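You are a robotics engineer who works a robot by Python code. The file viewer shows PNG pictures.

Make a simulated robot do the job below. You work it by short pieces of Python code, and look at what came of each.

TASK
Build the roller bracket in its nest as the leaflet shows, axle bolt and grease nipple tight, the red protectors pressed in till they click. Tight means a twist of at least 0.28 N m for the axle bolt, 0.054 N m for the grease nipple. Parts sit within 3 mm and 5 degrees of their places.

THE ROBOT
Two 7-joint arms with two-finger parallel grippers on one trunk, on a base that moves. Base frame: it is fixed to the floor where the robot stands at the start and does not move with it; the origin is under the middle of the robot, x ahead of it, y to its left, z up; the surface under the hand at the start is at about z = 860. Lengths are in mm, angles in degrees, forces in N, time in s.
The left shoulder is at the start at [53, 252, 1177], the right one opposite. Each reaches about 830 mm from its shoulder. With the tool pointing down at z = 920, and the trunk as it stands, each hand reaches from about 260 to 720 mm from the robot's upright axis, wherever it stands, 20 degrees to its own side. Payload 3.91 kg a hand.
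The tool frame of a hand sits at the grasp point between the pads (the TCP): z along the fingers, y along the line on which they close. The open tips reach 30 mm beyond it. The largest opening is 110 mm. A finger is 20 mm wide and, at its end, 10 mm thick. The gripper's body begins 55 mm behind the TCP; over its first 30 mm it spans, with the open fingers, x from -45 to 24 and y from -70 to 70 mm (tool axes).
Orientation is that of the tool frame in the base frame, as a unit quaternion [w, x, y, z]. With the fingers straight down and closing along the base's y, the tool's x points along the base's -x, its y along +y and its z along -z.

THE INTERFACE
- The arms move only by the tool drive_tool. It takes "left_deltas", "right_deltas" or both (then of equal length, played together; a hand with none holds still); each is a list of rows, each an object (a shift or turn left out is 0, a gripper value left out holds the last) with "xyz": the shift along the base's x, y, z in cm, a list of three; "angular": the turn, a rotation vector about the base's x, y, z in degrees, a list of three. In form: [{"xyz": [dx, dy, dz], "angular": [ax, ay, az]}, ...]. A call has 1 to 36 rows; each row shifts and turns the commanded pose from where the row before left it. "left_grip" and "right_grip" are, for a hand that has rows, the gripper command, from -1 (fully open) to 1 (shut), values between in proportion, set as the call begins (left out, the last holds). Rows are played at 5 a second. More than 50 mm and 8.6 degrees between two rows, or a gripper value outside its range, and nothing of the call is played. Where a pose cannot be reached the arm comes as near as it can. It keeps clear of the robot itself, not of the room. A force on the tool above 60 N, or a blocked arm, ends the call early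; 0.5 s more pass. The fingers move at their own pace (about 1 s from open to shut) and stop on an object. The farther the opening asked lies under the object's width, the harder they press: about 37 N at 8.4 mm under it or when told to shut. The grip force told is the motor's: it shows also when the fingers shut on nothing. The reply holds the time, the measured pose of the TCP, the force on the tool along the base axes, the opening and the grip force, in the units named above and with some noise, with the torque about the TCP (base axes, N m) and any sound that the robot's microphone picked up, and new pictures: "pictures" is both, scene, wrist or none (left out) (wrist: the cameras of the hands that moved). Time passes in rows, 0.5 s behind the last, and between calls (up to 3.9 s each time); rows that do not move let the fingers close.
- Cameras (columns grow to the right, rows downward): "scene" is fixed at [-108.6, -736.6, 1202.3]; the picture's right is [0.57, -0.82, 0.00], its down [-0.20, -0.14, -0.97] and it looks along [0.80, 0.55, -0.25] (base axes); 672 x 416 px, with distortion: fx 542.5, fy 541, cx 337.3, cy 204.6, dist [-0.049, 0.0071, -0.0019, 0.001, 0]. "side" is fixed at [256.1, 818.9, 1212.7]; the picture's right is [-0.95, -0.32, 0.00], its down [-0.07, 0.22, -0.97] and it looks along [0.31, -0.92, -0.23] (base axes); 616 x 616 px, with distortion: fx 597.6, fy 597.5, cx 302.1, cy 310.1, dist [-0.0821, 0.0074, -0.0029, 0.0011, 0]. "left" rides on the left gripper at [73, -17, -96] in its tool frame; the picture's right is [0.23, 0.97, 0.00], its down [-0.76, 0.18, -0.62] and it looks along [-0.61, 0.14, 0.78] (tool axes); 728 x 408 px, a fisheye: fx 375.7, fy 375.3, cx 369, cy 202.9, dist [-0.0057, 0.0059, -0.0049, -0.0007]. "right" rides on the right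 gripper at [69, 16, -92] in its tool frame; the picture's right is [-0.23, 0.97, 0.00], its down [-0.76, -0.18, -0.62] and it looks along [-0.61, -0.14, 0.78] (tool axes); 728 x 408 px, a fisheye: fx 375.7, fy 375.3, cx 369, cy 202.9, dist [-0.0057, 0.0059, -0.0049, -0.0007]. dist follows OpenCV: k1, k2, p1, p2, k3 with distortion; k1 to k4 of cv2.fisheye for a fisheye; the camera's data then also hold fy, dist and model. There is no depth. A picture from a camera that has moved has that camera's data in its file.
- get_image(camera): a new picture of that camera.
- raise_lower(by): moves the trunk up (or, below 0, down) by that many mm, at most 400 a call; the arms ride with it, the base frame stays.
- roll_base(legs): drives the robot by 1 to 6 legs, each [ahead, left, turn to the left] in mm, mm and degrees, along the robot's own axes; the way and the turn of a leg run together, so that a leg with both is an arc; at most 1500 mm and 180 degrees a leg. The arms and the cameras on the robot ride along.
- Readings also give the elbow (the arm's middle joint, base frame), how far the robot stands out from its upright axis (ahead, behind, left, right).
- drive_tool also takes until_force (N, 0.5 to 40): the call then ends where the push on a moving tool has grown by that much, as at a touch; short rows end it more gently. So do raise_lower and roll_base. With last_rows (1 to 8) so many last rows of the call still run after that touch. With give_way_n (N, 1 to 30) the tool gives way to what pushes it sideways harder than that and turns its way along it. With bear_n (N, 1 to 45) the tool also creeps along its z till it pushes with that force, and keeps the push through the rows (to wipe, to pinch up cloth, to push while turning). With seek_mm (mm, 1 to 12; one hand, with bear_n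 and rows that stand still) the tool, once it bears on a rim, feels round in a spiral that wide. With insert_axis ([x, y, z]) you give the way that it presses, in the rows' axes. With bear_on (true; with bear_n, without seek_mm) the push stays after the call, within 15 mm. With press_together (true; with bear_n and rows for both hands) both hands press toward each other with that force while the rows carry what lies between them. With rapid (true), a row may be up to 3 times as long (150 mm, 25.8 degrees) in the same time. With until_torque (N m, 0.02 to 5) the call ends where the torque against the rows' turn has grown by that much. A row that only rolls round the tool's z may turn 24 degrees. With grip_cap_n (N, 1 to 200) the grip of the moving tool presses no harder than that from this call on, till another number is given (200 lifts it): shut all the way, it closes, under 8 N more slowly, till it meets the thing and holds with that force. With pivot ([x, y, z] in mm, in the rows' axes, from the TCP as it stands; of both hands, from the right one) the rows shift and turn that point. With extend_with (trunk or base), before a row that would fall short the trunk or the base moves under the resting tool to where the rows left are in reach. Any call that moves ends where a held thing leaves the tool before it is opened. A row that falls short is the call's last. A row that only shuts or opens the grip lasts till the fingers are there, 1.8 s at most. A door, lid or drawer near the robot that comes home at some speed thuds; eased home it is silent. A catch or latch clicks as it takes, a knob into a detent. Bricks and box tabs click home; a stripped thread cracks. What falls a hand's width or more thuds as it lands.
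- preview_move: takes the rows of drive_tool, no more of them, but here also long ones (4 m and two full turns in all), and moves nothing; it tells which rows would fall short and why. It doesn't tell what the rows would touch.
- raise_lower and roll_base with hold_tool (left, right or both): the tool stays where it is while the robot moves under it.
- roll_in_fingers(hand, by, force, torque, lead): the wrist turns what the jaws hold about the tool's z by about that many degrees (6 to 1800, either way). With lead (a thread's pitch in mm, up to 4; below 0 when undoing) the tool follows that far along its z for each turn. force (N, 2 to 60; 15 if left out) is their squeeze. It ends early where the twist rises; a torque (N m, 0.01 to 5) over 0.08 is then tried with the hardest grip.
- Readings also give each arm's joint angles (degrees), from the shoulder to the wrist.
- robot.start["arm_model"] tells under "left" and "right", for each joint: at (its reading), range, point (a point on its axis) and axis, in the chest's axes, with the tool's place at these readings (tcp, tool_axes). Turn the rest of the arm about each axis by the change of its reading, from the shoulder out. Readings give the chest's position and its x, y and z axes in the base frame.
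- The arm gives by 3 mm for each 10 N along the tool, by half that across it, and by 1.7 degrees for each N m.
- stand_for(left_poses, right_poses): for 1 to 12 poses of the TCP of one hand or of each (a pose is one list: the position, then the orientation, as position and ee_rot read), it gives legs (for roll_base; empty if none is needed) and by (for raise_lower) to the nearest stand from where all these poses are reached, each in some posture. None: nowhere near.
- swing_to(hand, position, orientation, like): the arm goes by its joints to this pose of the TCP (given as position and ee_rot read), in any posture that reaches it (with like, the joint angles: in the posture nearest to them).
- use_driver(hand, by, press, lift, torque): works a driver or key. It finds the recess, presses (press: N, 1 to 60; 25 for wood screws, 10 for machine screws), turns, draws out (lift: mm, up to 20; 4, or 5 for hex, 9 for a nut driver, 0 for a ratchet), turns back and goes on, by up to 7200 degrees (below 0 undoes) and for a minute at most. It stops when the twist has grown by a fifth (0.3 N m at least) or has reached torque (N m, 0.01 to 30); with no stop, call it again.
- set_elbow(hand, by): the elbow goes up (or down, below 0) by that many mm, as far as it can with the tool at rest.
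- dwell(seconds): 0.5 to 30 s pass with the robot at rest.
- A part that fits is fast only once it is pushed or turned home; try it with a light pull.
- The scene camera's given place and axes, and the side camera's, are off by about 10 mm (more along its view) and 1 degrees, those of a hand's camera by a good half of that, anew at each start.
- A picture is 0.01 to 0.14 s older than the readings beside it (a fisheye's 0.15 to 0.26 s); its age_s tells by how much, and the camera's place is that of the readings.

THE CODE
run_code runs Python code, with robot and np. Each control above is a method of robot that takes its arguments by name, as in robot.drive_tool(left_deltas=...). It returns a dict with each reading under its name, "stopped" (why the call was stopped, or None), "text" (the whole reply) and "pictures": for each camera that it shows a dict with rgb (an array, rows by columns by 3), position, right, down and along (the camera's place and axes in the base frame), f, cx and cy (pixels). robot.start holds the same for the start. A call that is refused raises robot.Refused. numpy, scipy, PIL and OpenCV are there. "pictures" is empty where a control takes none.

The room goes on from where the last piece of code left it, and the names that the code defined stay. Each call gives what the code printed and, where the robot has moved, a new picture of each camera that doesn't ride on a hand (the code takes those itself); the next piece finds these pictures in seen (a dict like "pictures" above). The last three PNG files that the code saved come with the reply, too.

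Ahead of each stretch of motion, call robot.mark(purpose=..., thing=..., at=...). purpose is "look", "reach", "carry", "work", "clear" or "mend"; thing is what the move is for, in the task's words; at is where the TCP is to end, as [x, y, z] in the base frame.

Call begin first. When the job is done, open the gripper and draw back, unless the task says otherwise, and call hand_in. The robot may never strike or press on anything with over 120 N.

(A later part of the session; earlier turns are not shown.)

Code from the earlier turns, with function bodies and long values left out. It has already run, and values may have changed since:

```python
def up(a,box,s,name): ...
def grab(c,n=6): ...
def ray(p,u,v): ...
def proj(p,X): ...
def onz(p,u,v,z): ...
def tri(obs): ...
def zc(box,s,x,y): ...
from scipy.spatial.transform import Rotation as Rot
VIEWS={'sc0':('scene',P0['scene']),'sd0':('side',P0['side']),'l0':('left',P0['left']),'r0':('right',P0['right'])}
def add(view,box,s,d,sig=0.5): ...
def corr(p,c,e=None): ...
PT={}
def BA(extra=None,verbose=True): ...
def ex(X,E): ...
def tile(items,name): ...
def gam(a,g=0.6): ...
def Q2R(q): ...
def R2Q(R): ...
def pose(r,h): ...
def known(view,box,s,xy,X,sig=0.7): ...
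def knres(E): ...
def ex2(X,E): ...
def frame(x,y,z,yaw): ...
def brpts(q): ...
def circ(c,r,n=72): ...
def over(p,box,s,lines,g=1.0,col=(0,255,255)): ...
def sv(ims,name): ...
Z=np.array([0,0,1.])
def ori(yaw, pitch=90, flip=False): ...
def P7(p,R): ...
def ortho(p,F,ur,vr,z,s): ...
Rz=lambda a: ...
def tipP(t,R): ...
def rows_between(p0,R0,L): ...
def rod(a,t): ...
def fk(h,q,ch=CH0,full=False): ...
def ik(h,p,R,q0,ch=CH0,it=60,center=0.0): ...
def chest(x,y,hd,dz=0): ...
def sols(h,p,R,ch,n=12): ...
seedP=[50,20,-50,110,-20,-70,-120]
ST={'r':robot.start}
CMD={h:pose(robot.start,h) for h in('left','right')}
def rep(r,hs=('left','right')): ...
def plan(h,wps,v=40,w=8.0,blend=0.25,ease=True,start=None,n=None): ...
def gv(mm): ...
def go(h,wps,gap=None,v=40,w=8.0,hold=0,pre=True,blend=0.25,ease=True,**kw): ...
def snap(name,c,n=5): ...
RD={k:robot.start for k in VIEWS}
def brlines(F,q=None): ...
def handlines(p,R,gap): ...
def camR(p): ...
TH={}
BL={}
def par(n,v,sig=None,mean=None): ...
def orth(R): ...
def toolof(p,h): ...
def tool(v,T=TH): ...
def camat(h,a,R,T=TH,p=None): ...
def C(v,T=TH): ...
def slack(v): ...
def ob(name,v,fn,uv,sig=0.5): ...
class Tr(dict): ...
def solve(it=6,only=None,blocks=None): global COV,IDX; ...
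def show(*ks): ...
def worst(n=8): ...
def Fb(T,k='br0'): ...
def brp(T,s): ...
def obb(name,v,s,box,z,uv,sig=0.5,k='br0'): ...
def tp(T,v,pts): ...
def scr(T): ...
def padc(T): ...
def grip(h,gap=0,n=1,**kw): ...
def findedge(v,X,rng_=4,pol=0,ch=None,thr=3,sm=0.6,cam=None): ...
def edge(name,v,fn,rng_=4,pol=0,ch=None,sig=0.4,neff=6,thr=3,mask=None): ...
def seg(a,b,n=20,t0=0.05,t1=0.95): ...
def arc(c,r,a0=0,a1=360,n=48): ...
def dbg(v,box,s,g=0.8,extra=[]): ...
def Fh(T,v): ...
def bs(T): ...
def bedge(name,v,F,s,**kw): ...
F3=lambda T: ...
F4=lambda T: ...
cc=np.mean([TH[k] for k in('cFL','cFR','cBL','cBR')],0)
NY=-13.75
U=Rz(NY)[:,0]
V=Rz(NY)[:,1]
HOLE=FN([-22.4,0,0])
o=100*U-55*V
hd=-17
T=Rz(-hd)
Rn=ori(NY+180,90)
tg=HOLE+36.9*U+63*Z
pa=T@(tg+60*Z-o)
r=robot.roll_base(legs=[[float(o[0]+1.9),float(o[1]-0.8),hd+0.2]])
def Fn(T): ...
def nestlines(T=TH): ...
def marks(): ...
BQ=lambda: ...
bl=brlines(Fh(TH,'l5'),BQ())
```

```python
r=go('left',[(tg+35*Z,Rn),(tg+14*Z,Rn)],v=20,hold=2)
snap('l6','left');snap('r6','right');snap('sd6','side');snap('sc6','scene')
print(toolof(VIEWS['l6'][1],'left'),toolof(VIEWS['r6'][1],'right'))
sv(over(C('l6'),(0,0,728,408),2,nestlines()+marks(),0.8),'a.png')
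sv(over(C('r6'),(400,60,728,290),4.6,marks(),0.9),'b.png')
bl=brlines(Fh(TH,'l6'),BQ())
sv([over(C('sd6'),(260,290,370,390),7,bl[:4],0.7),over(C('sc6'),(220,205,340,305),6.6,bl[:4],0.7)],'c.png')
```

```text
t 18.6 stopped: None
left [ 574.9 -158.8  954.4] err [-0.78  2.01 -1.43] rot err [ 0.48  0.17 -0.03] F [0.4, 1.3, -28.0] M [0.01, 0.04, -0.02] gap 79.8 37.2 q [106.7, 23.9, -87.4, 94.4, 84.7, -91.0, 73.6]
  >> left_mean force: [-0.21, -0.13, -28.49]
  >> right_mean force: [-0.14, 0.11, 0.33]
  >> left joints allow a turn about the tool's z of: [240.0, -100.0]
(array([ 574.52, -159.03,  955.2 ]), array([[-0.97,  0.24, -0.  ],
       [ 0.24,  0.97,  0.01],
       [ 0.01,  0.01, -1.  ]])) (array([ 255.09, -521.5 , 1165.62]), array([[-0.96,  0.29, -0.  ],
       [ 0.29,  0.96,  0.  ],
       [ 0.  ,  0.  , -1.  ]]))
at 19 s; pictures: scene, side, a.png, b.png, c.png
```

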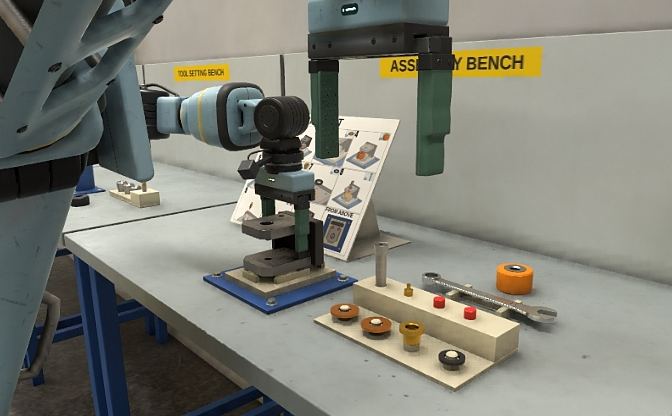

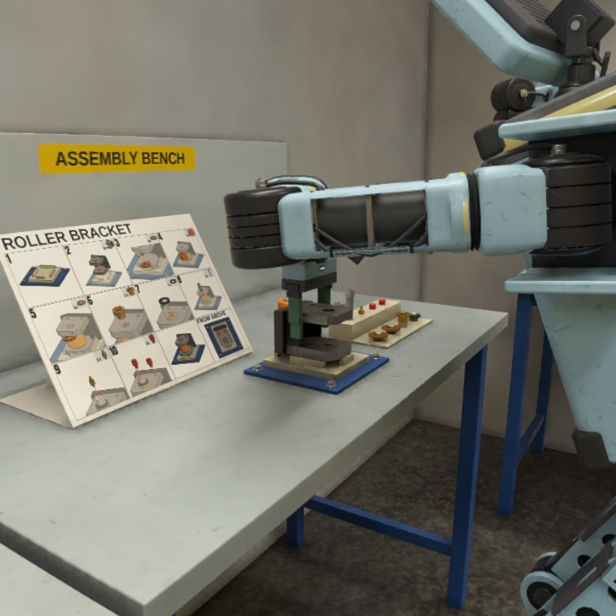

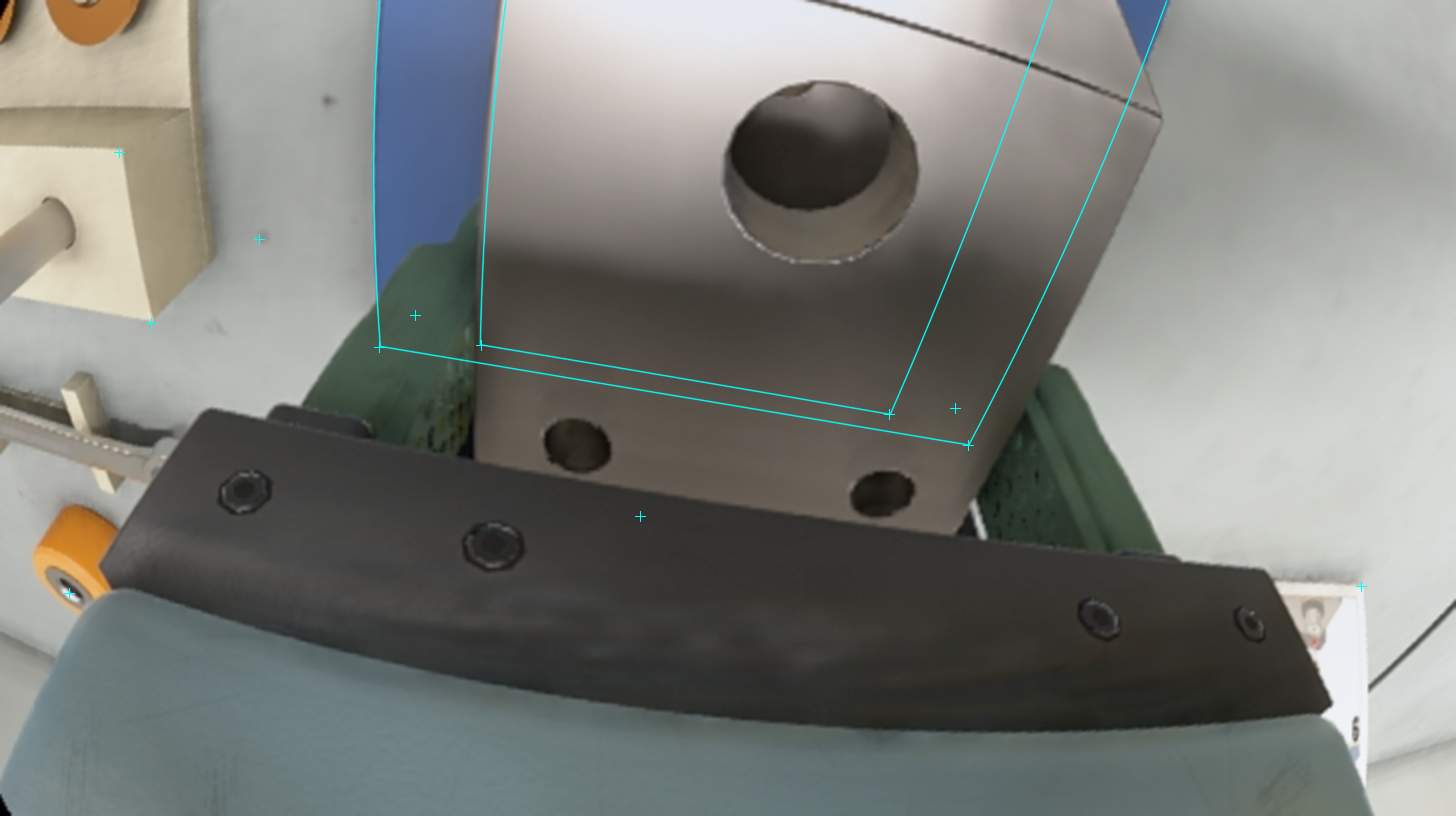

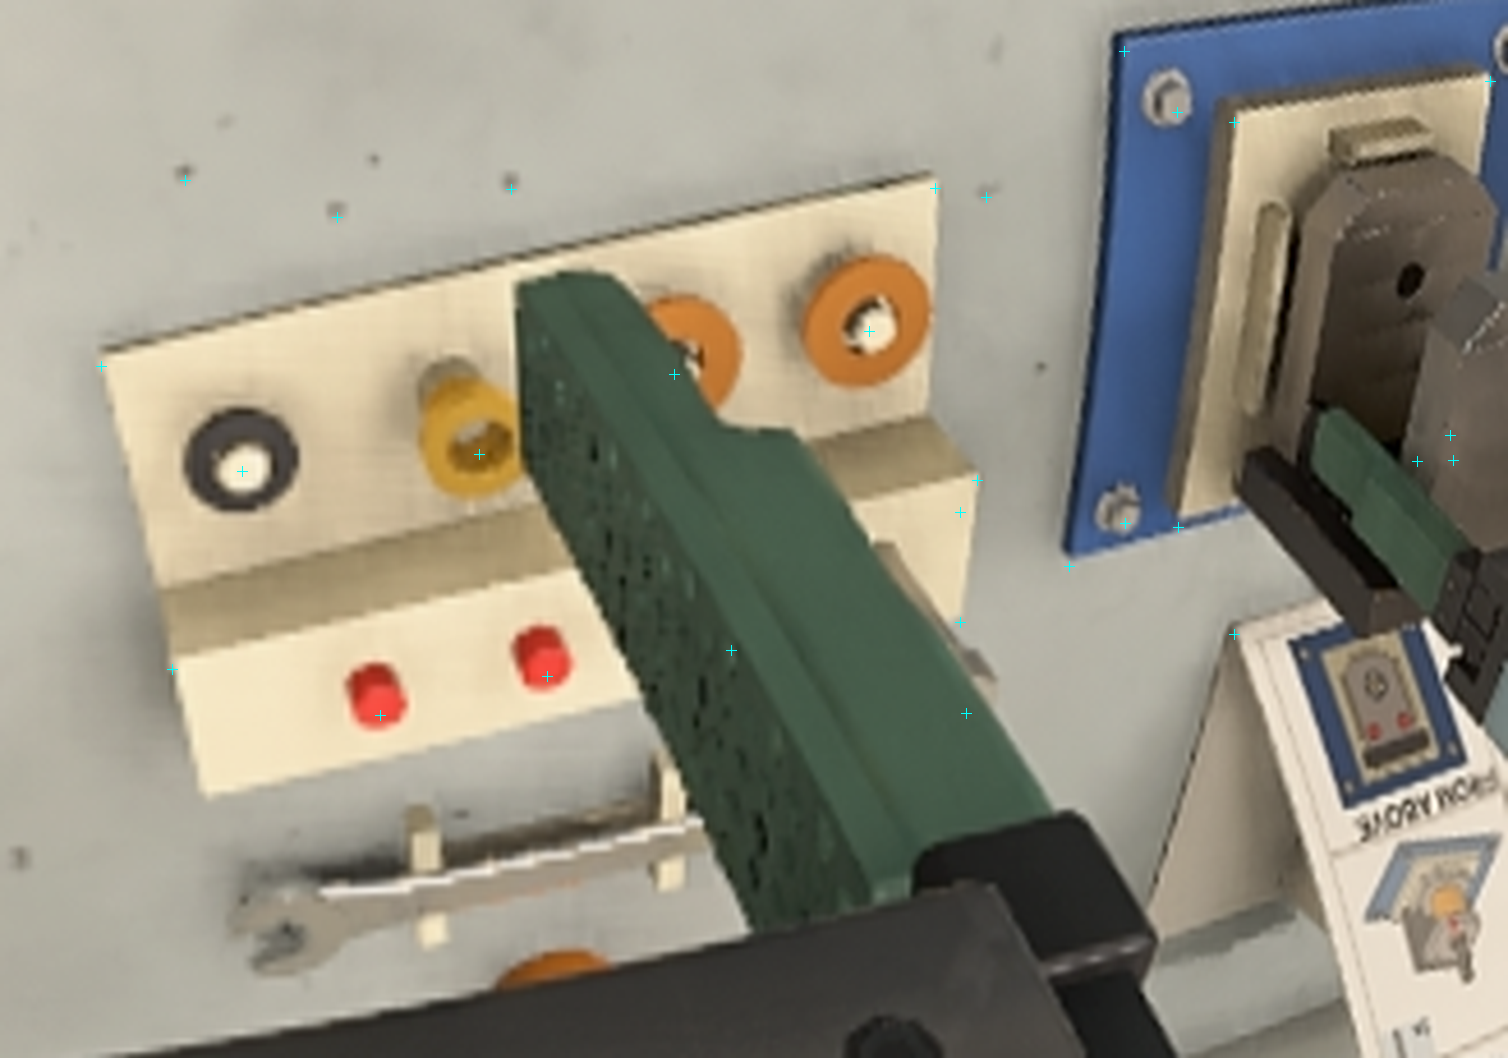

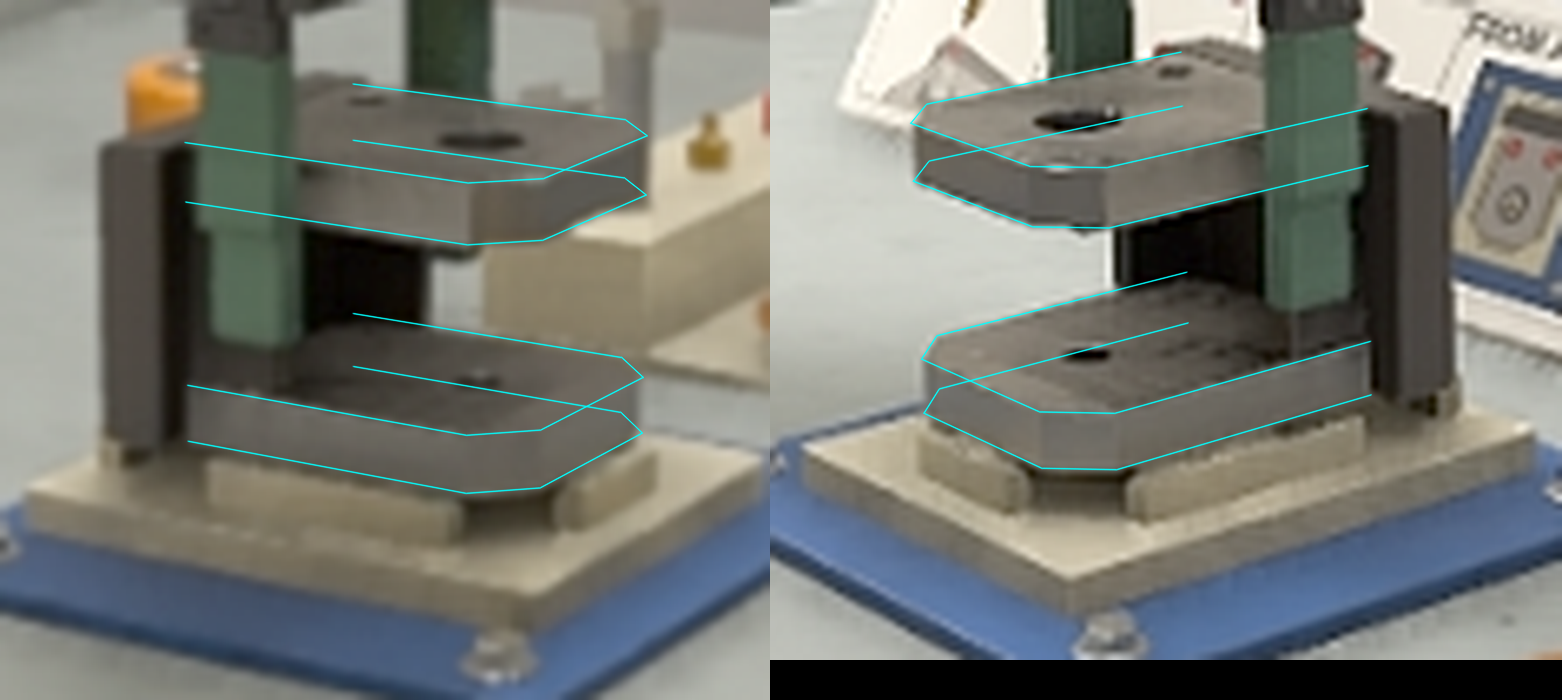

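```python
def pts(v,box,s,d,sig=0.5):
    for k,(x,y) in d.items(): ob(v+k,v,lambda T,k=k:T[k],zc(box,s,x,y),sig)
for v in('l5','l6','r6'): par('d_'+v,[0]*6,[2,2,2,.3,.3,.3])
pts('r6',(400,60),4.6,dict(d5=(183,172),d4=(336,210),d3=(510,181),d2=(988,190),pFL=(937,182),pFR=(98,357),kFL=(978,473),kFR=(170,659),w1=(867,321),bw=(242,461),bush=(477,446),r1=(545,666),r2=(378,704),bBR=(1068,558),bFR=(1121,43),cFR=(1233,113),cFL=(1490,76),cBR=(1178,520),sFR=(1174,105),sBR=(1124,518)))
pts('l5',(0,20),5,dict(bolt=(164,586),kFL=(652,190),kBL=(680,571),d1=(920,404)),0.7)
F5=lambda T:Fh(T,'l5');F6=lambda T:Fh(T,'l6')
def nedge(name,v,s,**kw):
    cs=compile(s,'','eval')
    def fn(T):
        d=dict(zip('a,b,c,d,e,dz'.split(','),T['ns']));d.update(seg=seg);return Fn(T)(eval(cs,d))
    edge(name,v,fn,**kw)
solve(2)
for it in range(2):
    nedge('l6n1','l6','seg((-40,-d,-dz),(45,-d,-dz))',rng_=3,neff=3);nedge('l6n2','l6','seg((-70,d,-dz),(-30,d,-dz),40)',rng_=3,neff=1,mask=lambda o:o[:,1]<22)
    for v,F in(('5',F5),('6',F6)):
        for i,s in enumerate(['seg((-a,h-c,H),(-a,h-c,H-t),8,.2,.8)','seg((-a,h-c,0),(-a,h-c,t2),8,.2,.8)','seg((-a+c,h,t2),(25,h,t2))','seg((-a,h-c,H-t),(-a,-h+c,H-t))','seg((b+bt,-BW/2,10),(b+bt,-BW/2,BH-5))','seg((-a+c,h,H),(20,h,H))']):
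            bedge(f'sc{v}e{i}','sc'+v,F,s,rng_=1.5,neff=1.5)
        for i,s in enumerate(['seg((-a,-h+c,0),(-a,-h+c,t2),8,.2,.8)','seg((b+bt,BW/2,10),(b+bt,BW/2,BH-25))']):
            bedge(f'sd{v}e{i}','sd'+v,F,s,rng_=1.5,neff=1.5)
    solve(2)
show('left','right','tz','brs','brh','nest','ns','d_l0','d_l5','d_l6','d_r0','d_r6');worst()
Fi=lambda X:(np.array(X)-TH['nest'][:3])@Rz(TH['nest'][3])
print(Fi(F6(TH)([[-33,0,0],[0,0,0],[80.8,0,0]])))
print(ST['r']['text'])
sv([ortho(C(v),Fn(TH),(-85,85),(-65,65),0,4) for v in('r5','sc5','sd5')],'a.png')
```

```text
left [-1.4   6.41  3.76  0.16 -0.05  0.61 -0.17] +- [0.17 0.36 0.53 0.11 0.07 0.05 0.15]
right [ -3.95  -5.95 -17.45  -0.47  -0.69   0.01  -0.04] +- [0.19 0.38 0.57 0.11 0.09 0.06 0.17]
tz [860.16] +- [0.58]
brs [ 33.    61.69  79.73  13.25  77.8   15.31  14.85  47.96  23.97  36.14  19.01 101.52  76.7 ] +- [0.27 0.25 0.23 0.24 0.31 0.23 0.27 0.21 0.14 0.43 0.34 0.61 0.53]
brh [36.86 -0.02 62.96 -0.11 -0.11 -0.17] +- [0.34 0.11 0.49 0.1  0.15 0.11]
nest [ 561.34 -157.31  878.87  -13.73] +- [0.65 0.54 0.65 0.13]
ns [74.56 61.67 93.59 99.05 -3.1  11.86] +- [0.33 0.32 0.35 0.27 0.48 0.47]
d_l0 [ 0.18 -0.3  -0.01 -0.08  0.03  0.01] +- [0.5  0.53 0.49 0.07 0.09 0.07]
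d_l5 [-0.87  0.65  0.78 -0.13  0.02 -0.07] +- [0.66 0.64 0.52 0.17 0.22 0.17]
d_l6 [ 0.31 -0.27 -0.15 -0.11 -0.06  0.06] +- [0.68 0.64 0.57 0.2  0.26 0.24]
d_r0 [-0.    0.21  0.06  0.05 -0.   -0.01] +- [0.57 0.59 0.52 0.07 0.09 0.08]
d_r6 [ 0.9  -0.01  1.35 -0.15 -0.11 -0.01] +- [1.11 1.15 1.2  0.15 0.18 0.12]
[('l3e2', 1.4), ('r0bFL', 1.2), ('l0cFR', 1.2), ('sc0pFL', 1.1), ('pdr', 1.0), ('sc0r2', 1.0), ('sd0bush', 1.0), ('sc0sFR', 1.0)]
[[-56.58   1.49  13.49]
 [-23.58   1.62  13.4 ]
 [ 57.22   1.96  13.18]]
time_s: 18.6
left_position: [574.9, -158.8, 954.4]
left_ee_rot: [-0.002, 0.12, 0.993, 0.004]
left_wrist_force: [0.4, 1.3, -28.0]
left_mean force: [-0.21, -0.13, -28.49]
left_moment: [0.01, 0.04, -0.02]
left_finger_gap: 79.8
left_finger_force: 37.2
left_joint angles: [106.7, 23.9, -87.4, 94.4, 84.7, -91.0, 73.6]
left_elbow: [533.1, 147.7, 1145.5]
right_position: [254.6, -524.2, 1166.6]
right_ee_rot: [0.0, 0.147, 0.989, 0.0]
right_wrist_force: [0.0, 0.2, 0.1]
right_mean force: [-0.14, 0.11, 0.33]
right_moment: [0.01, 0.0, -0.01]
right_finger_gap: 110.0
right_finger_force: 0.0
right_joint angles: [28.0, 110.8, 22.4, 130.4, -56.1, 96.1, -134.5]
right_elbow: [-28.5, -646.7, 1306.7]
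left joints allow a turn about the tool's z of: [240.0, -100.0]
trunk travel left (down, up): [-436.0, 78.0]
robot x, y, heading: [74.5, -95.8, -16.9]
stands out: [548.0, 280.0, 423.0, 637.0]
chest position: [107.5, -101.9, 1184.6]
chest axes: [[0.8822, -0.2698, -0.386], [0.2923, 0.9563, -0.0003], [0.3692, -0.1126, 0.9225]]
at 19 s; pictures: a.png
```

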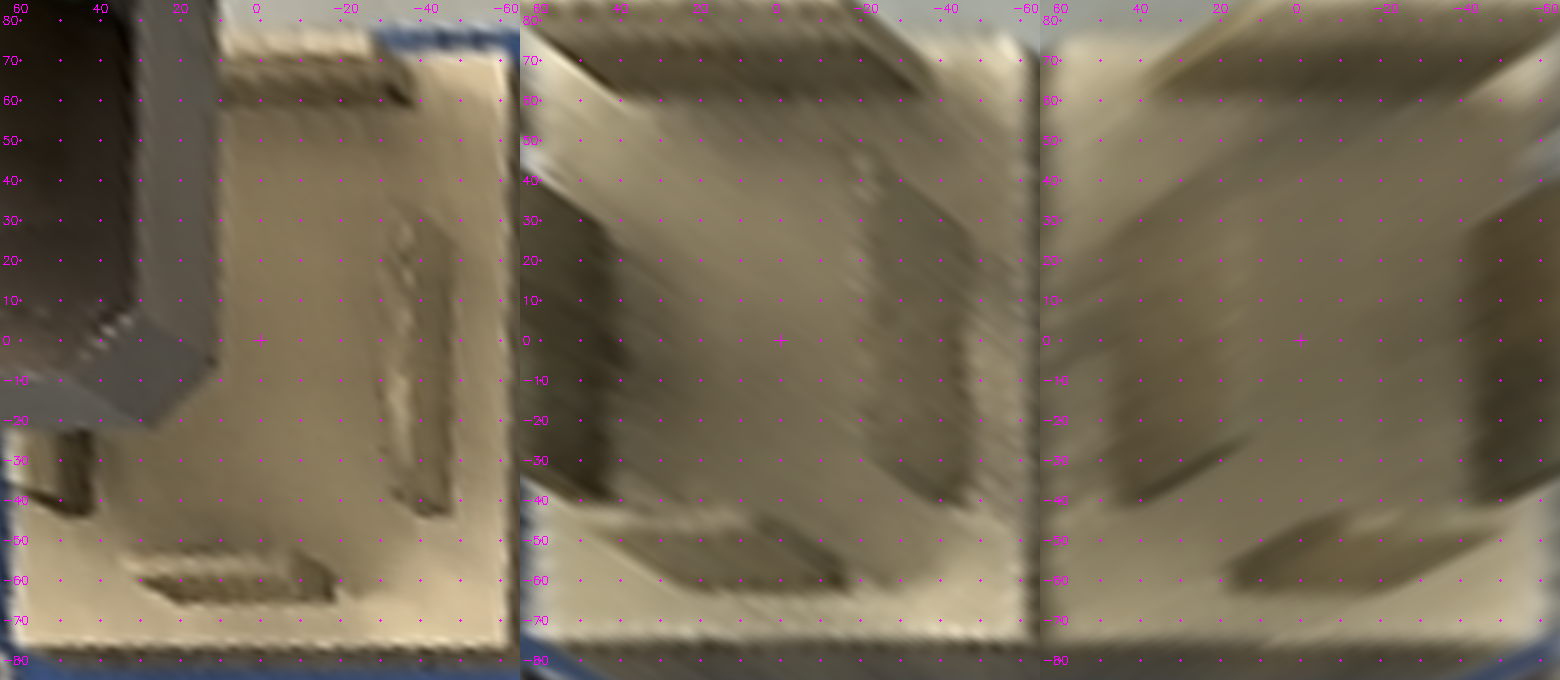

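```python
p0,R0=CMD['left'];R1=Rot.from_rotvec([-.35,-.1,-.15],degrees=True).as_matrix()@R0
p1=p0+0.8*U-1.7*V
r=go('left',[(p1-3*Z,R1),(p1-19*Z,R1)],v=3,ease=False,until_force=15)
snap('l7','left');snap('r7','right');snap('sd7','side');snap('sc7','scene')
print(Fi(Fh(TH,'l7')([[-33,0,0],[0,0,0],[80.8,0,0]])))
bl=brlines(Fh(TH,'l7'),BQ())
sv([over(C('sd7'),(260,290,370,390),7,[],0.7),over(C('sc7'),(220,205,340,305),6.6,[],0.7)],'c.png')
```

```text
t 20.2 stopped: None
left [ 576.4 -162.1  942.4] err [0.35 0.55 5.57] rot err [0.36 0.21 0.12] F [2.0, -0.5, -14.3] M [0.53, 0.3, -0.14] gap 79.9 36.9 q [105.3, 23.6, -87.7, 93.6, 83.3, -89.8, 73.1]
  >> left joints allow a turn about the tool's z of: [240.0, -100.0]
[[-55.37  -0.8    0.34]
 [-22.37  -0.77   0.33]
 [ 58.43  -0.7    0.3 ]]
at 20 s; pictures: scene, side, c.png
```

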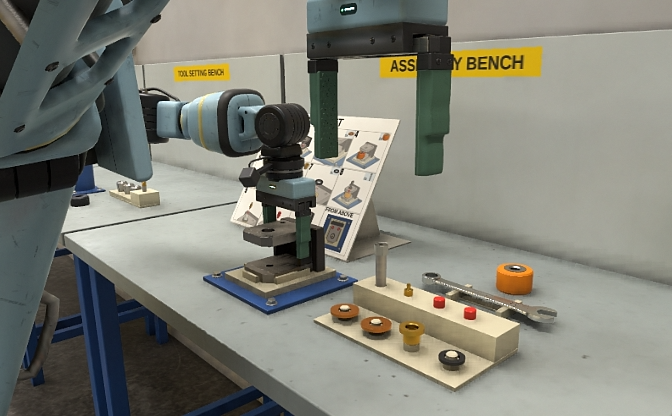

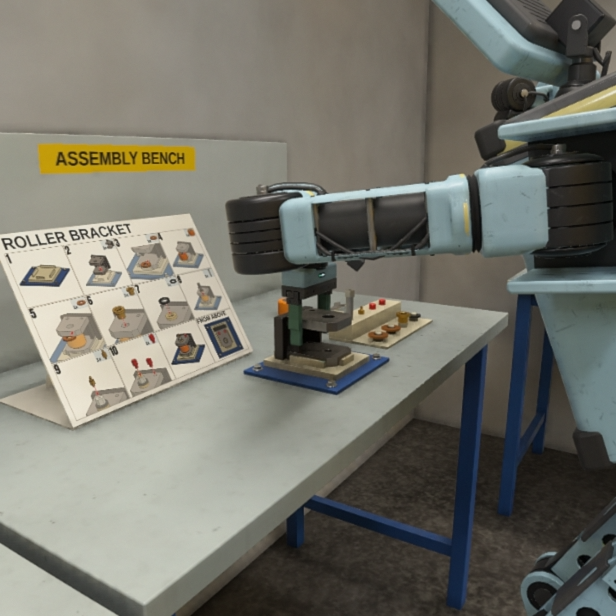

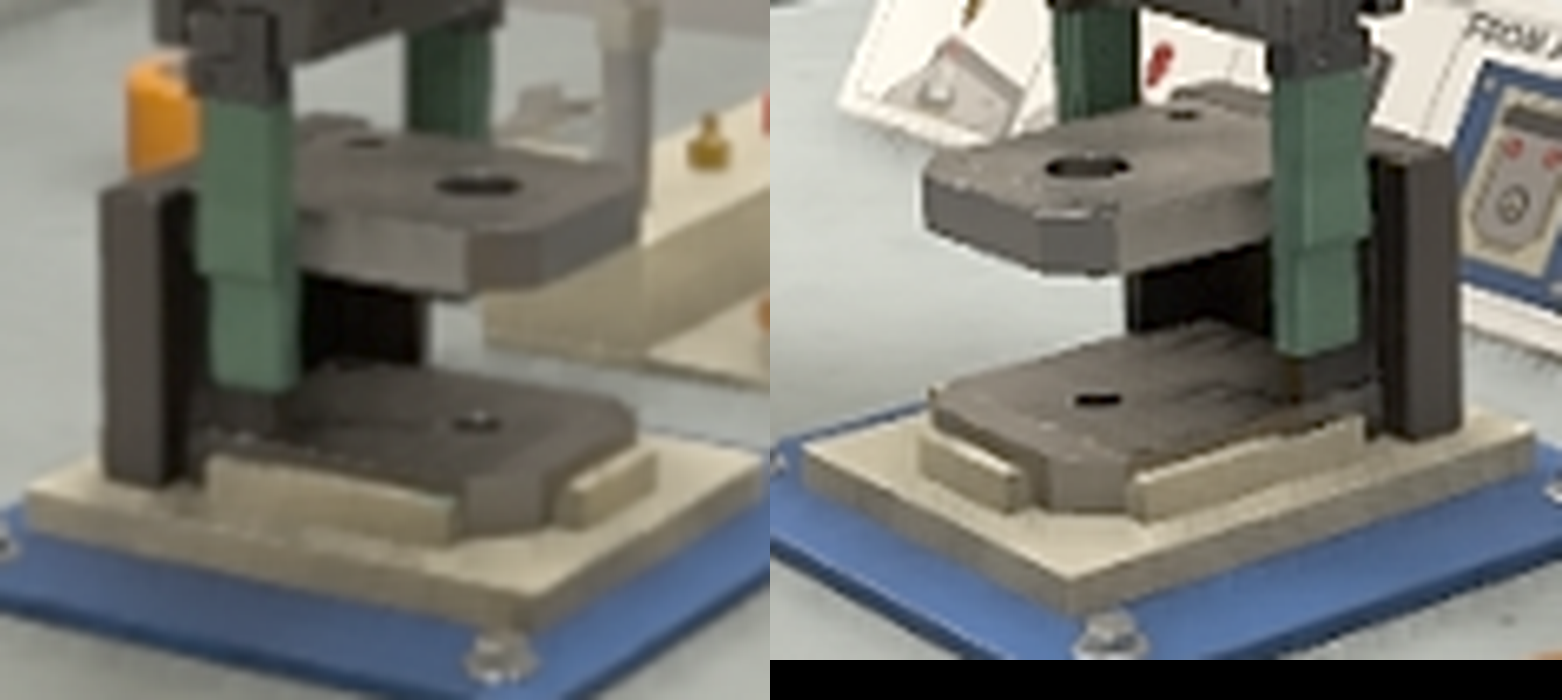

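```python
par('br1',[*Fh(TH,'l7')([0,0,0])[:2],878.9,NY],[1,1,.5,.4])
BL['br1z']=lambda T:np.array([(T['br1'][2]-T['nest'][2])/0.15])
F1=lambda T:Fb(T,'br1')
def B1(X,T=TH): return (np.array(X,float)-T['br1'][:3])@Rz(T['br1'][3])
def boxpts(lo,hi,st=5):
    g=np.stack(np.meshgrid(*[np.linspace(a,b,max(2,int((b-a)/st)+1)) for a,b in zip(lo,hi)],indexing='ij'),-1).reshape(-1,3)
    return g[((np.abs(g-lo)<1e-6)|(np.abs(g-hi)<1e-6)).any(1)]
def handpts(h,gap):
    g=gap/2;D={}
    f=np.vstack([boxpts([-10,g,5],[10,g+10,30],2.5),boxpts([-10.5,g,-55],[10.5,g+16,5],3)]);D['fing']=np.vstack([f,f*[1,-1,1]])
    D['body']=np.vstack([boxpts([-24,-57,-100],[24,57,-55]),boxpts([-45,-20,-92],[-24,20,-58])])
    t=np.linspace(0,2*np.pi,24);D['wrist']=np.array([[42*np.cos(a),42*np.sin(a),z] for a in t for z in range(-230,-99,10)])
    c=camat(h,np.zeros(3),np.eye(3));D['cam']=boxpts([-20,-20,-30],[20,20,3])@camR(c).T+c['position']
    return D
def dbox(X,lo,hi):
    q=np.abs(X-(np.array(lo)+hi)/2)-(np.array(hi)-lo)/2;return np.linalg.norm(np.maximum(q,0),axis=1)+np.minimum(q.max(1),0)
def dcyl(X,c,r,z0,z1):
    q=np.stack([np.linalg.norm(X[:,:2]-c[:2],axis=1)-r,np.abs(X[:,2]-(z0+z1)/2)-(z1-z0)/2],1);return np.linalg.norm(np.maximum(q,0),axis=1)+np.minimum(q.max(1),0)
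GONE=set()
def envd(X):
    b=B1(X);n=Fi(X);D={};ch=(-b[:,0]+np.abs(b[:,1])-59.7)/1.414
    D['bench']=X[:,2]-860.2
    D['nest']=np.minimum.reduce([dbox(n,[-75,-62,-20],[75,62,0]),dbox(n,[-64,-48,-20],[66,48,11]),dbox(n,[-97,-99,-20],[91,99,-4])])
    D['lower']=np.maximum(dbox(b,[-33,-40,0],[62,40,15]),ch);D['upper']=np.maximum(dbox(b,[-33,-40,62.5],[62,40,77.8]),ch)
    D['back']=np.minimum(dbox(b,[36,-40,0],[62,40,77]),dbox(b,[62,-51,0],[81,51,77]))
    t=(X-TH['kFL'])@Rz(NY)
    D['tray']=np.minimum(dbox(t,[0,-249,-40],[54,0,0]),dbox(t,[-79,-249,-40],[54,0,-34.4]))
    for k,rr in dict(w1=21,w2=21,bush=16,bw=16,bolt=11,nip=7,r1=8,r2=8,rol=29).items():
        if k not in GONE: D[k]=dcyl(X,TH[k],rr,860,TH[k][2]+(3 if k in('w1','w2','bw') else 0))
    w=(X-TH['rol']*[1,1,0])@Rz(NY)
    D['wrench']=np.minimum.reduce([dbox(w,[-101,-80,860],[-82,90,880.5]),dbox(w,[-112,-130,860],[-71,-75,881]),dbox(w,[-107,85,860],[-76,117,883]),dbox(w,[-122,-52,860],[-61,50,874.5])])
    l=(X-TH['lfBR'])@Rz(NY)@Rot.from_euler('y',30,degrees=True).as_matrix();D['leaflet']=dbox(l,[0,0,0],[100,425,300])
    return D
def clear(h,L,gap,n=4,extra=None):
    hp=handpts(h,gap);out={}
    if extra is not None: hp['held']=extra
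    for i,(p,R) in enumerate(L):
        for a,X in hp.items():
            for k,d in envd(X@R.T+p).items():
                if d.min()<out.get((a,k),(1e9,))[0]: out[(a,k)]=(round(float(d.min()),1),i)
    return sorted(out.items(),key=lambda t:t[1][0])[:n]
def chestnow(): return (np.array(ST['r']['chest position']),np.array(ST['r']['chest axes']).T)
Ro=ori(NY-85,33,True);cm=camat('left',np.zeros(3),Ro)['position']
po=F1(TH)([-15,240,59.5])-cm;pc,Rc=pose(ST['r'],'left')
wp=[(pc+62*Z,Rc),(po+55*Z,ori(NY-55,55,True)),(po,Ro)]
rows,L=plan('left',wp,30,8,start=(pc,Rc));print(po,len(rows),clear('left',L,110,6),robot.preview_move(left_deltas=rows)['text'])
print(ik('left',po,Ro,ST['r']['left_joint angles'],chestnow(),80,1))
print(proj(camat('left',po,Ro),F1(TH)([[0,0,59],[-60,0,59],[0,0,15],[0,0,100]])))
```

```text
[580.37 -34.51 940.1 ] 17 [(('fing', 'upper'), (13.2, 8)), (('fing', 'back'), (13.8, 0)), (('fing', 'lower'), (31.9, 0)), (('fing', 'nest'), (32.9, 0)), (('body', 'upper'), (50.5, 0)), (('body', 'back'), (51.3, 0))] every row is in reach
(array([ 52.15,  53.84, -34.11, 107.27, 104.85, -62.06, -55.35]), np.float64(4.32808146108477e-05), np.float64(36.73499823301154), array([ 393.29,  344.9 , 1007.11]))
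[[314.33 161.54]
 [222.7  146.17]
 [327.07  94.7 ]
 [303.64 224.19]]
at 20 s; pictures: scene, side
```

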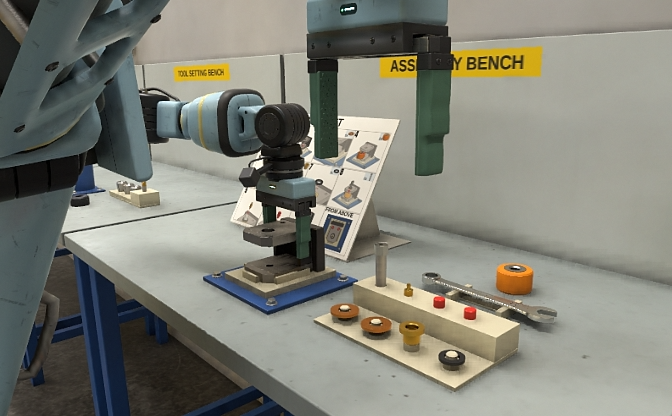

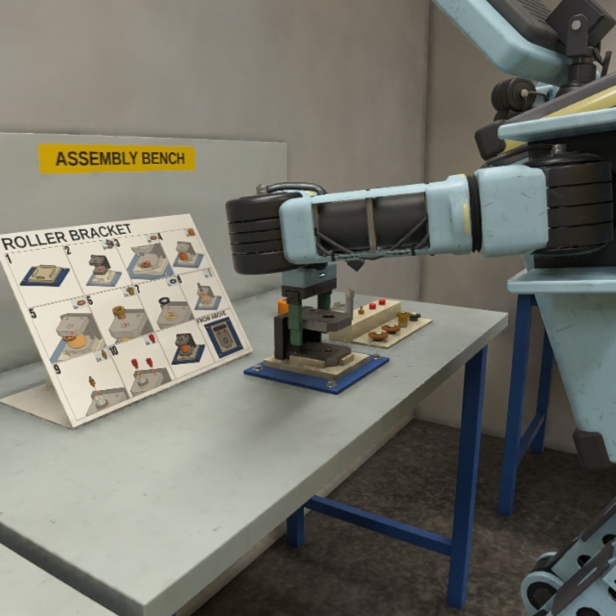

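```python
robot.mark(purpose='clear',thing='roller bracket body',at=po.tolist())
r=grip('left',110)
pc,Rc=pose(r,'left')
if np.linalg.norm(pc-CMD['left'][0])>3.5: CMD['left']=(pc,Rc)
r=go('left',[(pc+66*Z,Rc),(po+58*Z,ori(NY-55,55,True)),(po,Ro)],v=30,hold=1)
snap('l8','left');snap('r8','right');snap('sd8','side');snap('sc8','scene')
bl=brlines(F1(TH),BQ())
sv(over(C('l8'),(150,30,550,270),3.8,bl[:4]+nestlines()+marks(),0.7)[::-1,::-1],'a.png')
sv([over(C('r8'),(620,50,728,220),5,bl,0.7),over(C('sc8'),(220,205,340,305),8,bl,0.7)],'c.png')
```

```text
t 22.6 stopped: None
left [ 575.  -161.4  941. ] err [-1.05  1.25  4.17] rot err [0.36 0.21 0.12] F [-0.4, -0.1, 1.0] M [0.0, -0.01, 0.03] gap 109.8 0.1 q [105.1, 23.6, -87.6, 93.6, 83.2, -89.8, 73.0]
  >> left_mean force: [0.01, -0.04, -2.49]
  >> right_mean force: [-0.01, -0.03, -0.05]
  >> left joints allow a turn about the tool's z of: [240.0, -100.0]
t 26.3 stopped: None
left [580.2 -34.2 934.4] err [-0.17  0.31 -5.7 ] rot err [-0.6  0.   0. ] F [-0.5, 0.3, -0.4] M [0.0, 0.01, 0.02] gap 109.8 0.1 q [79.7, 64.4, -73.4, 106.5, 124.6, -44.1, -66.8]
  >> left joints allow a turn about the tool's z of: [110.0, -260.0]
at 26 s; pictures: scene, side, a.png, c.png
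```

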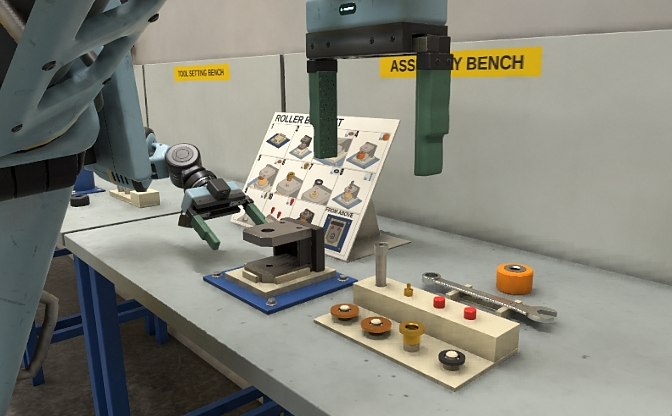

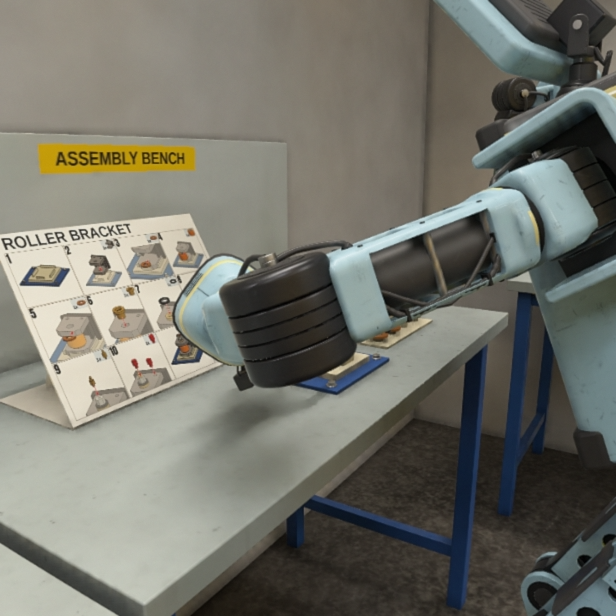

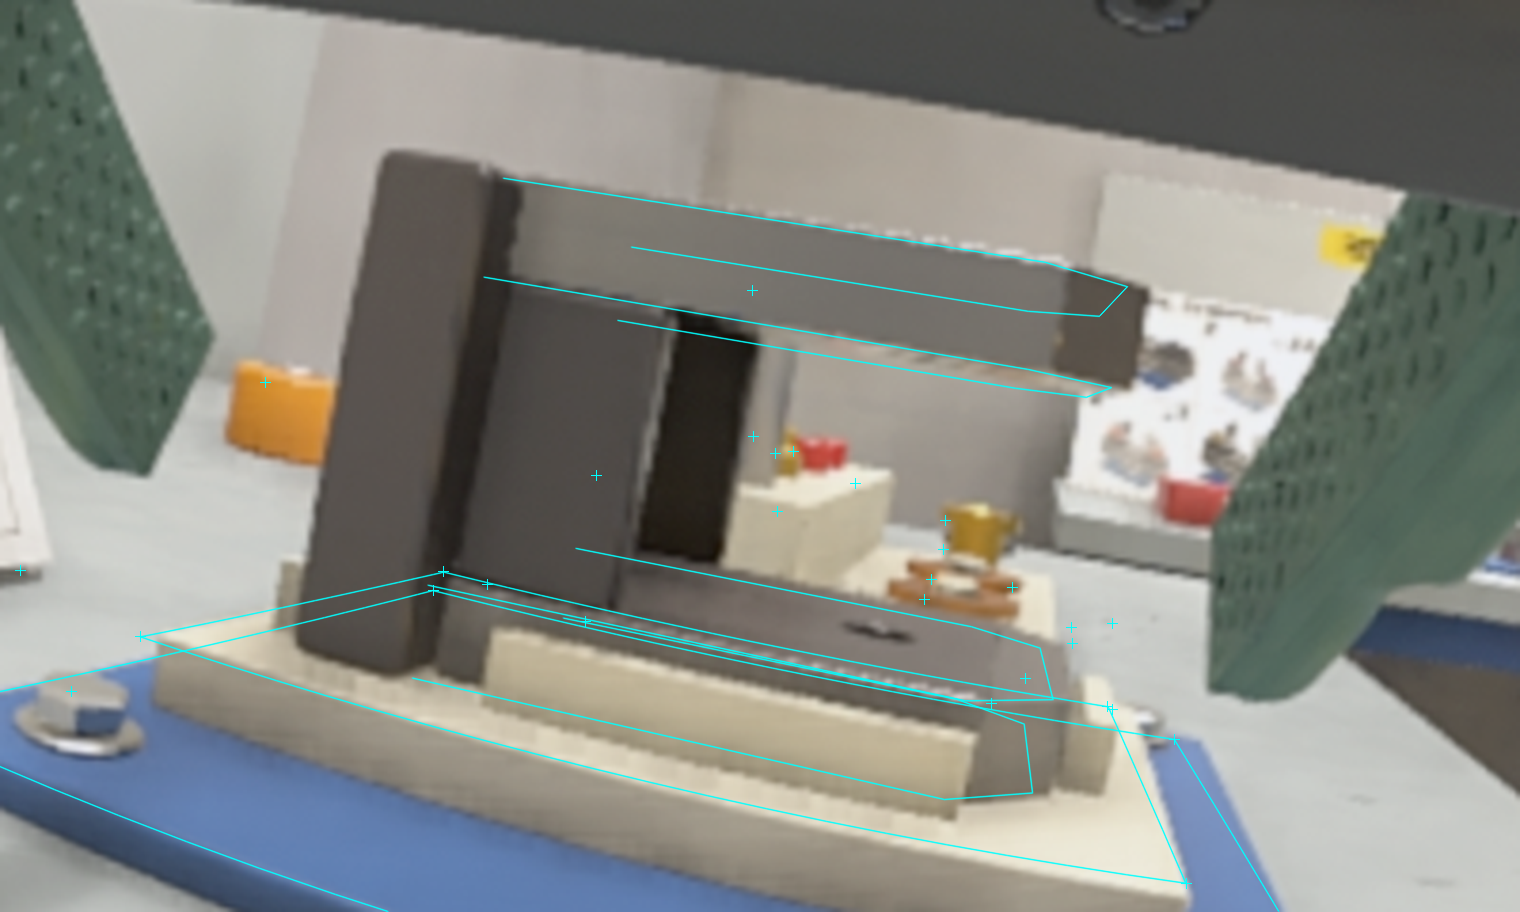

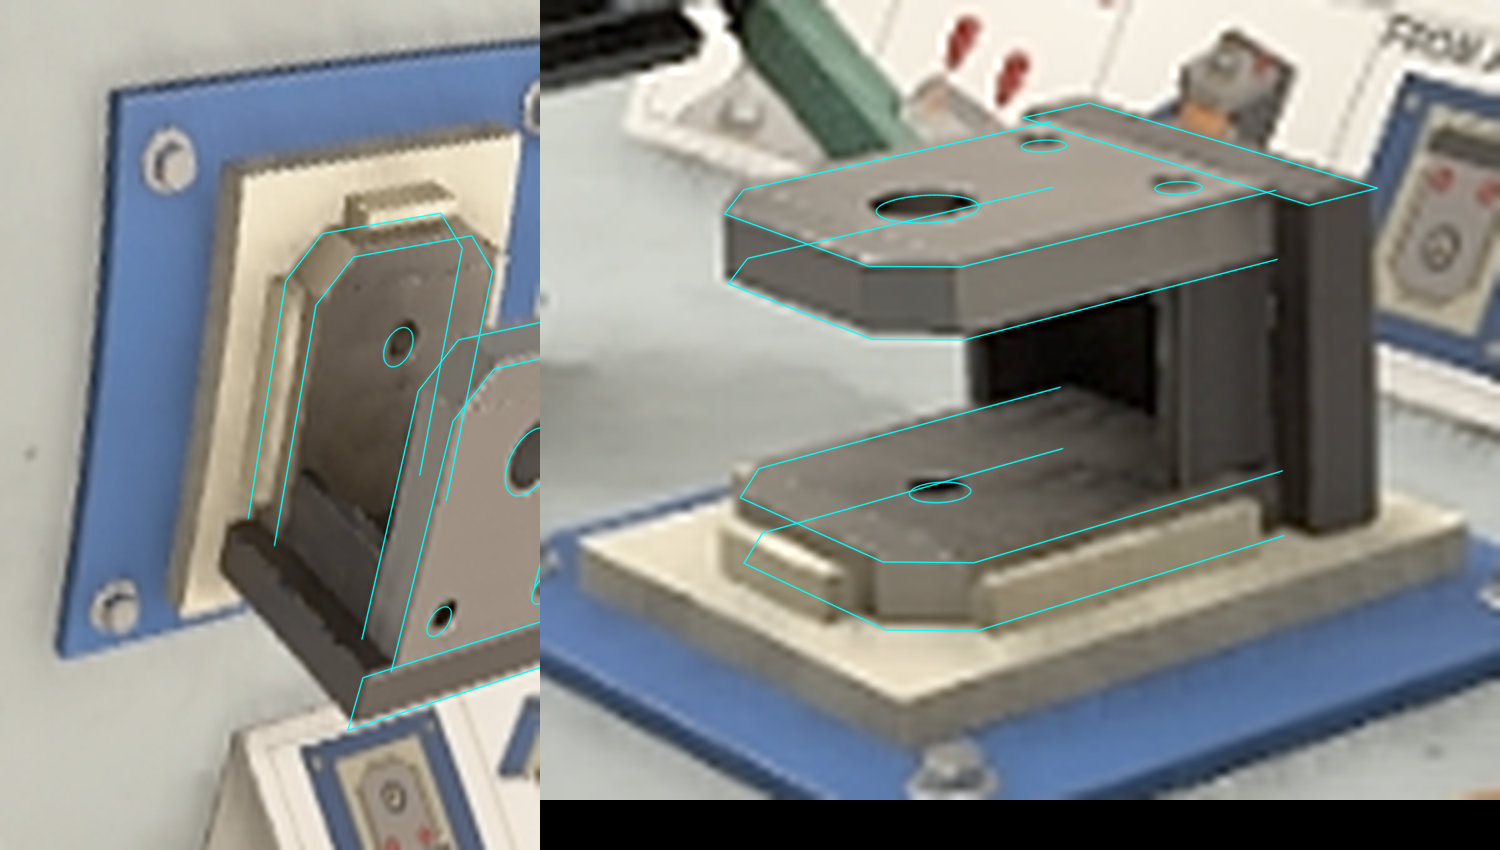

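```python
CMD['left']=(po+[1.05,-1.25,-4.17],Ro)
for v in('l0','l1','l3','l4','l5','l6','l7','l8','r0','r5','r6','r7','r8'):
    h=VIEWS[v][0];p=VIEWS[v][1];rr=RD[v];a,R=pose(rr,h);b,Rb_=toolof(p,h)
    f=fk(h,rr[h+'_joint angles'],(np.array(rr['chest position']),np.array(rr['chest axes']).T))
    print(v,'cam-read',b-a,Rot.from_matrix(Rb_@R.T).as_rotvec(degrees=True),'fk-read',f[0]-a,Rot.from_matrix(f[1]@R.T).as_rotvec(degrees=True),rr['chest position'])
print(ST['r']['text'])
```

```text
l0 cam-read [0.62 1.53 0.77] [-0.01 -0.03  0.01] fk-read [0.32 0.05 1.07] [-0.09 -0.05 -0.15] [33.7, 0.0, 1184.7]
l1 cam-read [0.21 0.95 0.36] [ 0.02 -0.03 -0.01] fk-read [ 0.37  0.26 -0.07] [ 0.03 -0.03 -0.03] [34.6, 0.1, 1184.9]
l3 cam-read [0.4  0.4  0.09] [-0.18 -0.17 -0.02] fk-read [ 1.24 -0.33  0.25] [-0.2  -0.07 -0.04] [34.8, -0.1, 1184.9]
l4 cam-read [-0.71  0.43 -0.11] [-0.05 -0.19  0.16] fk-read [-0.31 -1.15  0.28] [-0.07 -0.09  0.11] [36.5, -0.1, 1184.8]
l5 cam-read [ 0.64  0.81 -0.91] [0.24 0.04 0.11] fk-read [-0.16  0.08  0.19] [0.06 0.13 0.06] [107.4, -102.3, 1184.6]
l6 cam-read [-0.38 -0.23  0.8 ] [0.07 0.06 0.06] fk-read [-0.2  -1.03  1.01] [-0.09  0.02  0.03] [107.5, -101.9, 1184.6]
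l7 cam-read [-1.06  0.4  -0.33] [ 0.12 -0.01 -0.07] fk-read [-0.26  0.17  1.42] [-0.02 -0.06  0.01] [106.8, -101.6, 1185.4]
l8 cam-read [ 0.55  0.83 -0.41] [ 0.06 -0.05  0.18] fk-read [ 0.67 -1.44  0.75] [ 0.03 -0.02  0.03] [105.9, -102.5, 1185.2]
r0 cam-read [0.3 0.8 0.9] [0. 0. 0.] fk-read [-0.1   0.2   1.38] [-0.01 -0.07 -0.03] [33.7, 0.0, 1184.7]
r5 cam-read [ 0.6   2.82 -0.97] [ 0.14  0.18 -0.07] fk-read [0.98 0.62 0.36] [ 0.    0.02 -0.11] [107.4, -102.3, 1184.6]
r6 cam-read [ 0.49  2.7  -0.98] [ 0.12  0.19 -0.06] fk-read [0.99 0.59 0.46] [-0.02  0.02 -0.11] [107.5, -101.9, 1184.6]
r7 cam-read [-1.35  0.09  0.01] [ 0.15  0.19 -0.11] fk-read [ 0.53 -0.92  2.4 ] [-0.01  0.04 -0.11] [106.8, -101.6, 1185.4]
r8 cam-read [-1.28 -0.16  0.77] [ 0.07  0.3  -0.02] fk-read [ 0.04 -1.95  0.77] [ 0.01  0.12 -0.16] [105.9, -102.5, 1185.2]
time_s: 26.3
left_position: [580.2, -34.2, 934.4]
left_ee_rot: [0.314, 0.665, 0.57, -0.365]
left_wrist_force: [-0.5, 0.3, -0.4]
left_moment: [0.0, 0.01, 0.02]
left_finger_gap: 109.8
left_finger_force: 0.1
left_joint angles: [79.7, 64.4, -73.4, 106.5, 124.6, -44.1, -66.8]
left_elbow: [422.1, 363.9, 1092.2]
right_position: [254.3, -522.5, 1166.3]
right_ee_rot: [0.001, 0.147, 0.989, 0.0]
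right_wrist_force: [0.7, -0.5, 1.3]
right_moment: [0.01, 0.01, 0.0]
right_finger_gap: 110.0
right_finger_force: 0.1
right_joint angles: [27.8, 110.8, 22.3, 130.4, -56.2, 96.0, -134.5]
right_elbow: [-28.5, -646.7, 1306.7]
left joints allow a turn about the tool's z of: [110.0, -260.0]
trunk travel left (down, up): [-436.0, 78.0]
robot x, y, heading: [74.5, -95.8, -16.9]
stands out: [539.0, 280.0, 612.0, 638.0]
chest position: [105.9, -102.5, 1185.2]
chest axes: [[0.8833, -0.27, -0.3834], [0.2923, 0.9563, -0.0001], [0.3666, -0.112, 0.9236]]
at 26 s; pictures: none, as the robot has not moved
```

```python
def lowc(c,R): return np.array(c)-R@[-10,0,30]   # TCP for a given place of the fingers' lower tip corner
Rp=ori(NY,28)
gw1=lowc(TH['w1']+3*U-5.5*Z,Rp)
R60=ori(NY,58);ps=tipP(TH['w1']-5*U+130*Z,R60)
q=seedP
for p,R in[(gw1,Rp),(gw1+25*Z,Rp),(gw1+60*Z,ori(NY,40)),(ps,R60)]:
    q,e,m,el=ik('right',p,R,q,chestnow(),80,1);print(p,q.round(),e,m,el)
qs=q
print(clear('right',[(gw1,Rp)],52,6),clear('right',[(ps,R60)],110,3))
q0=np.array(ST['r']['right_joint angles'])
print([fk('right',q0+(qs-q0)*t,chestnow())[0].round().tolist() for t in np.linspace(0,1,7)])
```

```text
[ 468.89 -335.11  896.21] [  53.   35.  -69.  130.  -18.  -85. -109.] 8.976686576449702e-05 13.741027024930986 [ 147.85 -555.23  933.66]
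[ 468.89 -335.11  921.21] [  58.   36.  -71.  133.  -14.  -89. -108.] 0.0001065405295152215 10.832366245735898 [ 165.52 -563.06  948.6 ]
[ 468.89 -335.11  956.21] [ 95.  38. -94. 136.  20. -93. -86.] 0.00012266649813969706 8.460187418241475 [ 253.53 -599.83 1092.57]
[ 466.84 -334.61 1034.24] [121.  37. -95. 131.  63. -86. -88.] 6.746220009922042e-05 13.197343540956297 [ 265.88 -600.76 1217.19]
[(('fing', 'w1'), (5.0, 0)), (('fing', 'w2'), (5.7, 0)), (('fing', 'tray'), (8.2, 0)), (('fing', 'bench'), (13.1, 0)), (('body', 'bench'), (23.5, 0)), (('wrist', 'bench'), (46.2, 0))] [(('fing', 'bolt'), (88.1, 0)), (('fing', 'upper'), (100.5, 0)), (('fing', 'back'), (113.2, 0))]
[[254.0, -524.0, 1167.0], [306.0, -441.0, 1185.0], [368.0, -412.0, 1260.0], [444.0, -419.0, 1291.0], [518.0, -386.0, 1237.0], [530.0, -326.0, 1126.0], [467.0, -335.0, 1034.0]]
at 26 s; pictures: none, as the robot has not moved
```

```python
robot.mark(purpose='reach',thing='lower thrust washer',at=gw1.tolist())
r=robot.swing_to(hand='right',position=ps.tolist(),orientation=R2Q(R60),like=[112,38,-92,131,52,-86,-92])
CMD['right']=(ps,R60);rep(r,['right'])
snap('r9','right')
assert not r['stopped'] and np.linalg.norm(pose(r,'right')[0]-ps)<6
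r=go('right',[(gw1+60*Z,ori(NY,38)),(gw1+22*Z,Rp)],gap=54,v=30,hold=1)
snap('r10','right');snap('l10','left');snap('sc10','scene')
def traylines(T=TH): return [circ(T['w1'],21),circ(T['w2'],21),circ(T['bw'],16),circ(T['bush'],16)]
sv(over(C('r10'),(0,0,728,408),2,nestlines()+marks()+traylines(),0.9),'a.png')
sv(over(C('l10'),(150,30,550,270),3.8,bl[:4]+nestlines()+marks(),0.7)[::-1,::-1],'b.png')
```

```text
t 31.8 stopped: None
right [ 466.2 -335.6 1034.1] err [-0.64 -0.99 -0.14] rot err [-0.13  0.11  0.09] F [0.2, 0.0, 0.5] M [0.01, 0.02, -0.01] gap 110.0 0.1 q [113.7, 37.6, -87.3, 130.9, 60.8, -91.8, -91.1]
t 33.4 stopped: None
right [ 468.5 -336.2  918.2] err [-0.39 -1.09 -0.01] rot err [ 0.09  0.02 -0.  ] F [0.1, -0.4, -0.2] M [-0.04, 0.02, -0.03] gap 54.2 0.1 q [96.7, 35.5, -111.4, 133.1, -1.5, -93.1, -74.3]
  >> right joints allow a turn about the tool's z of: [300.0, -140.0]
at 33 s; pictures: scene, side, a.png, b.png
```

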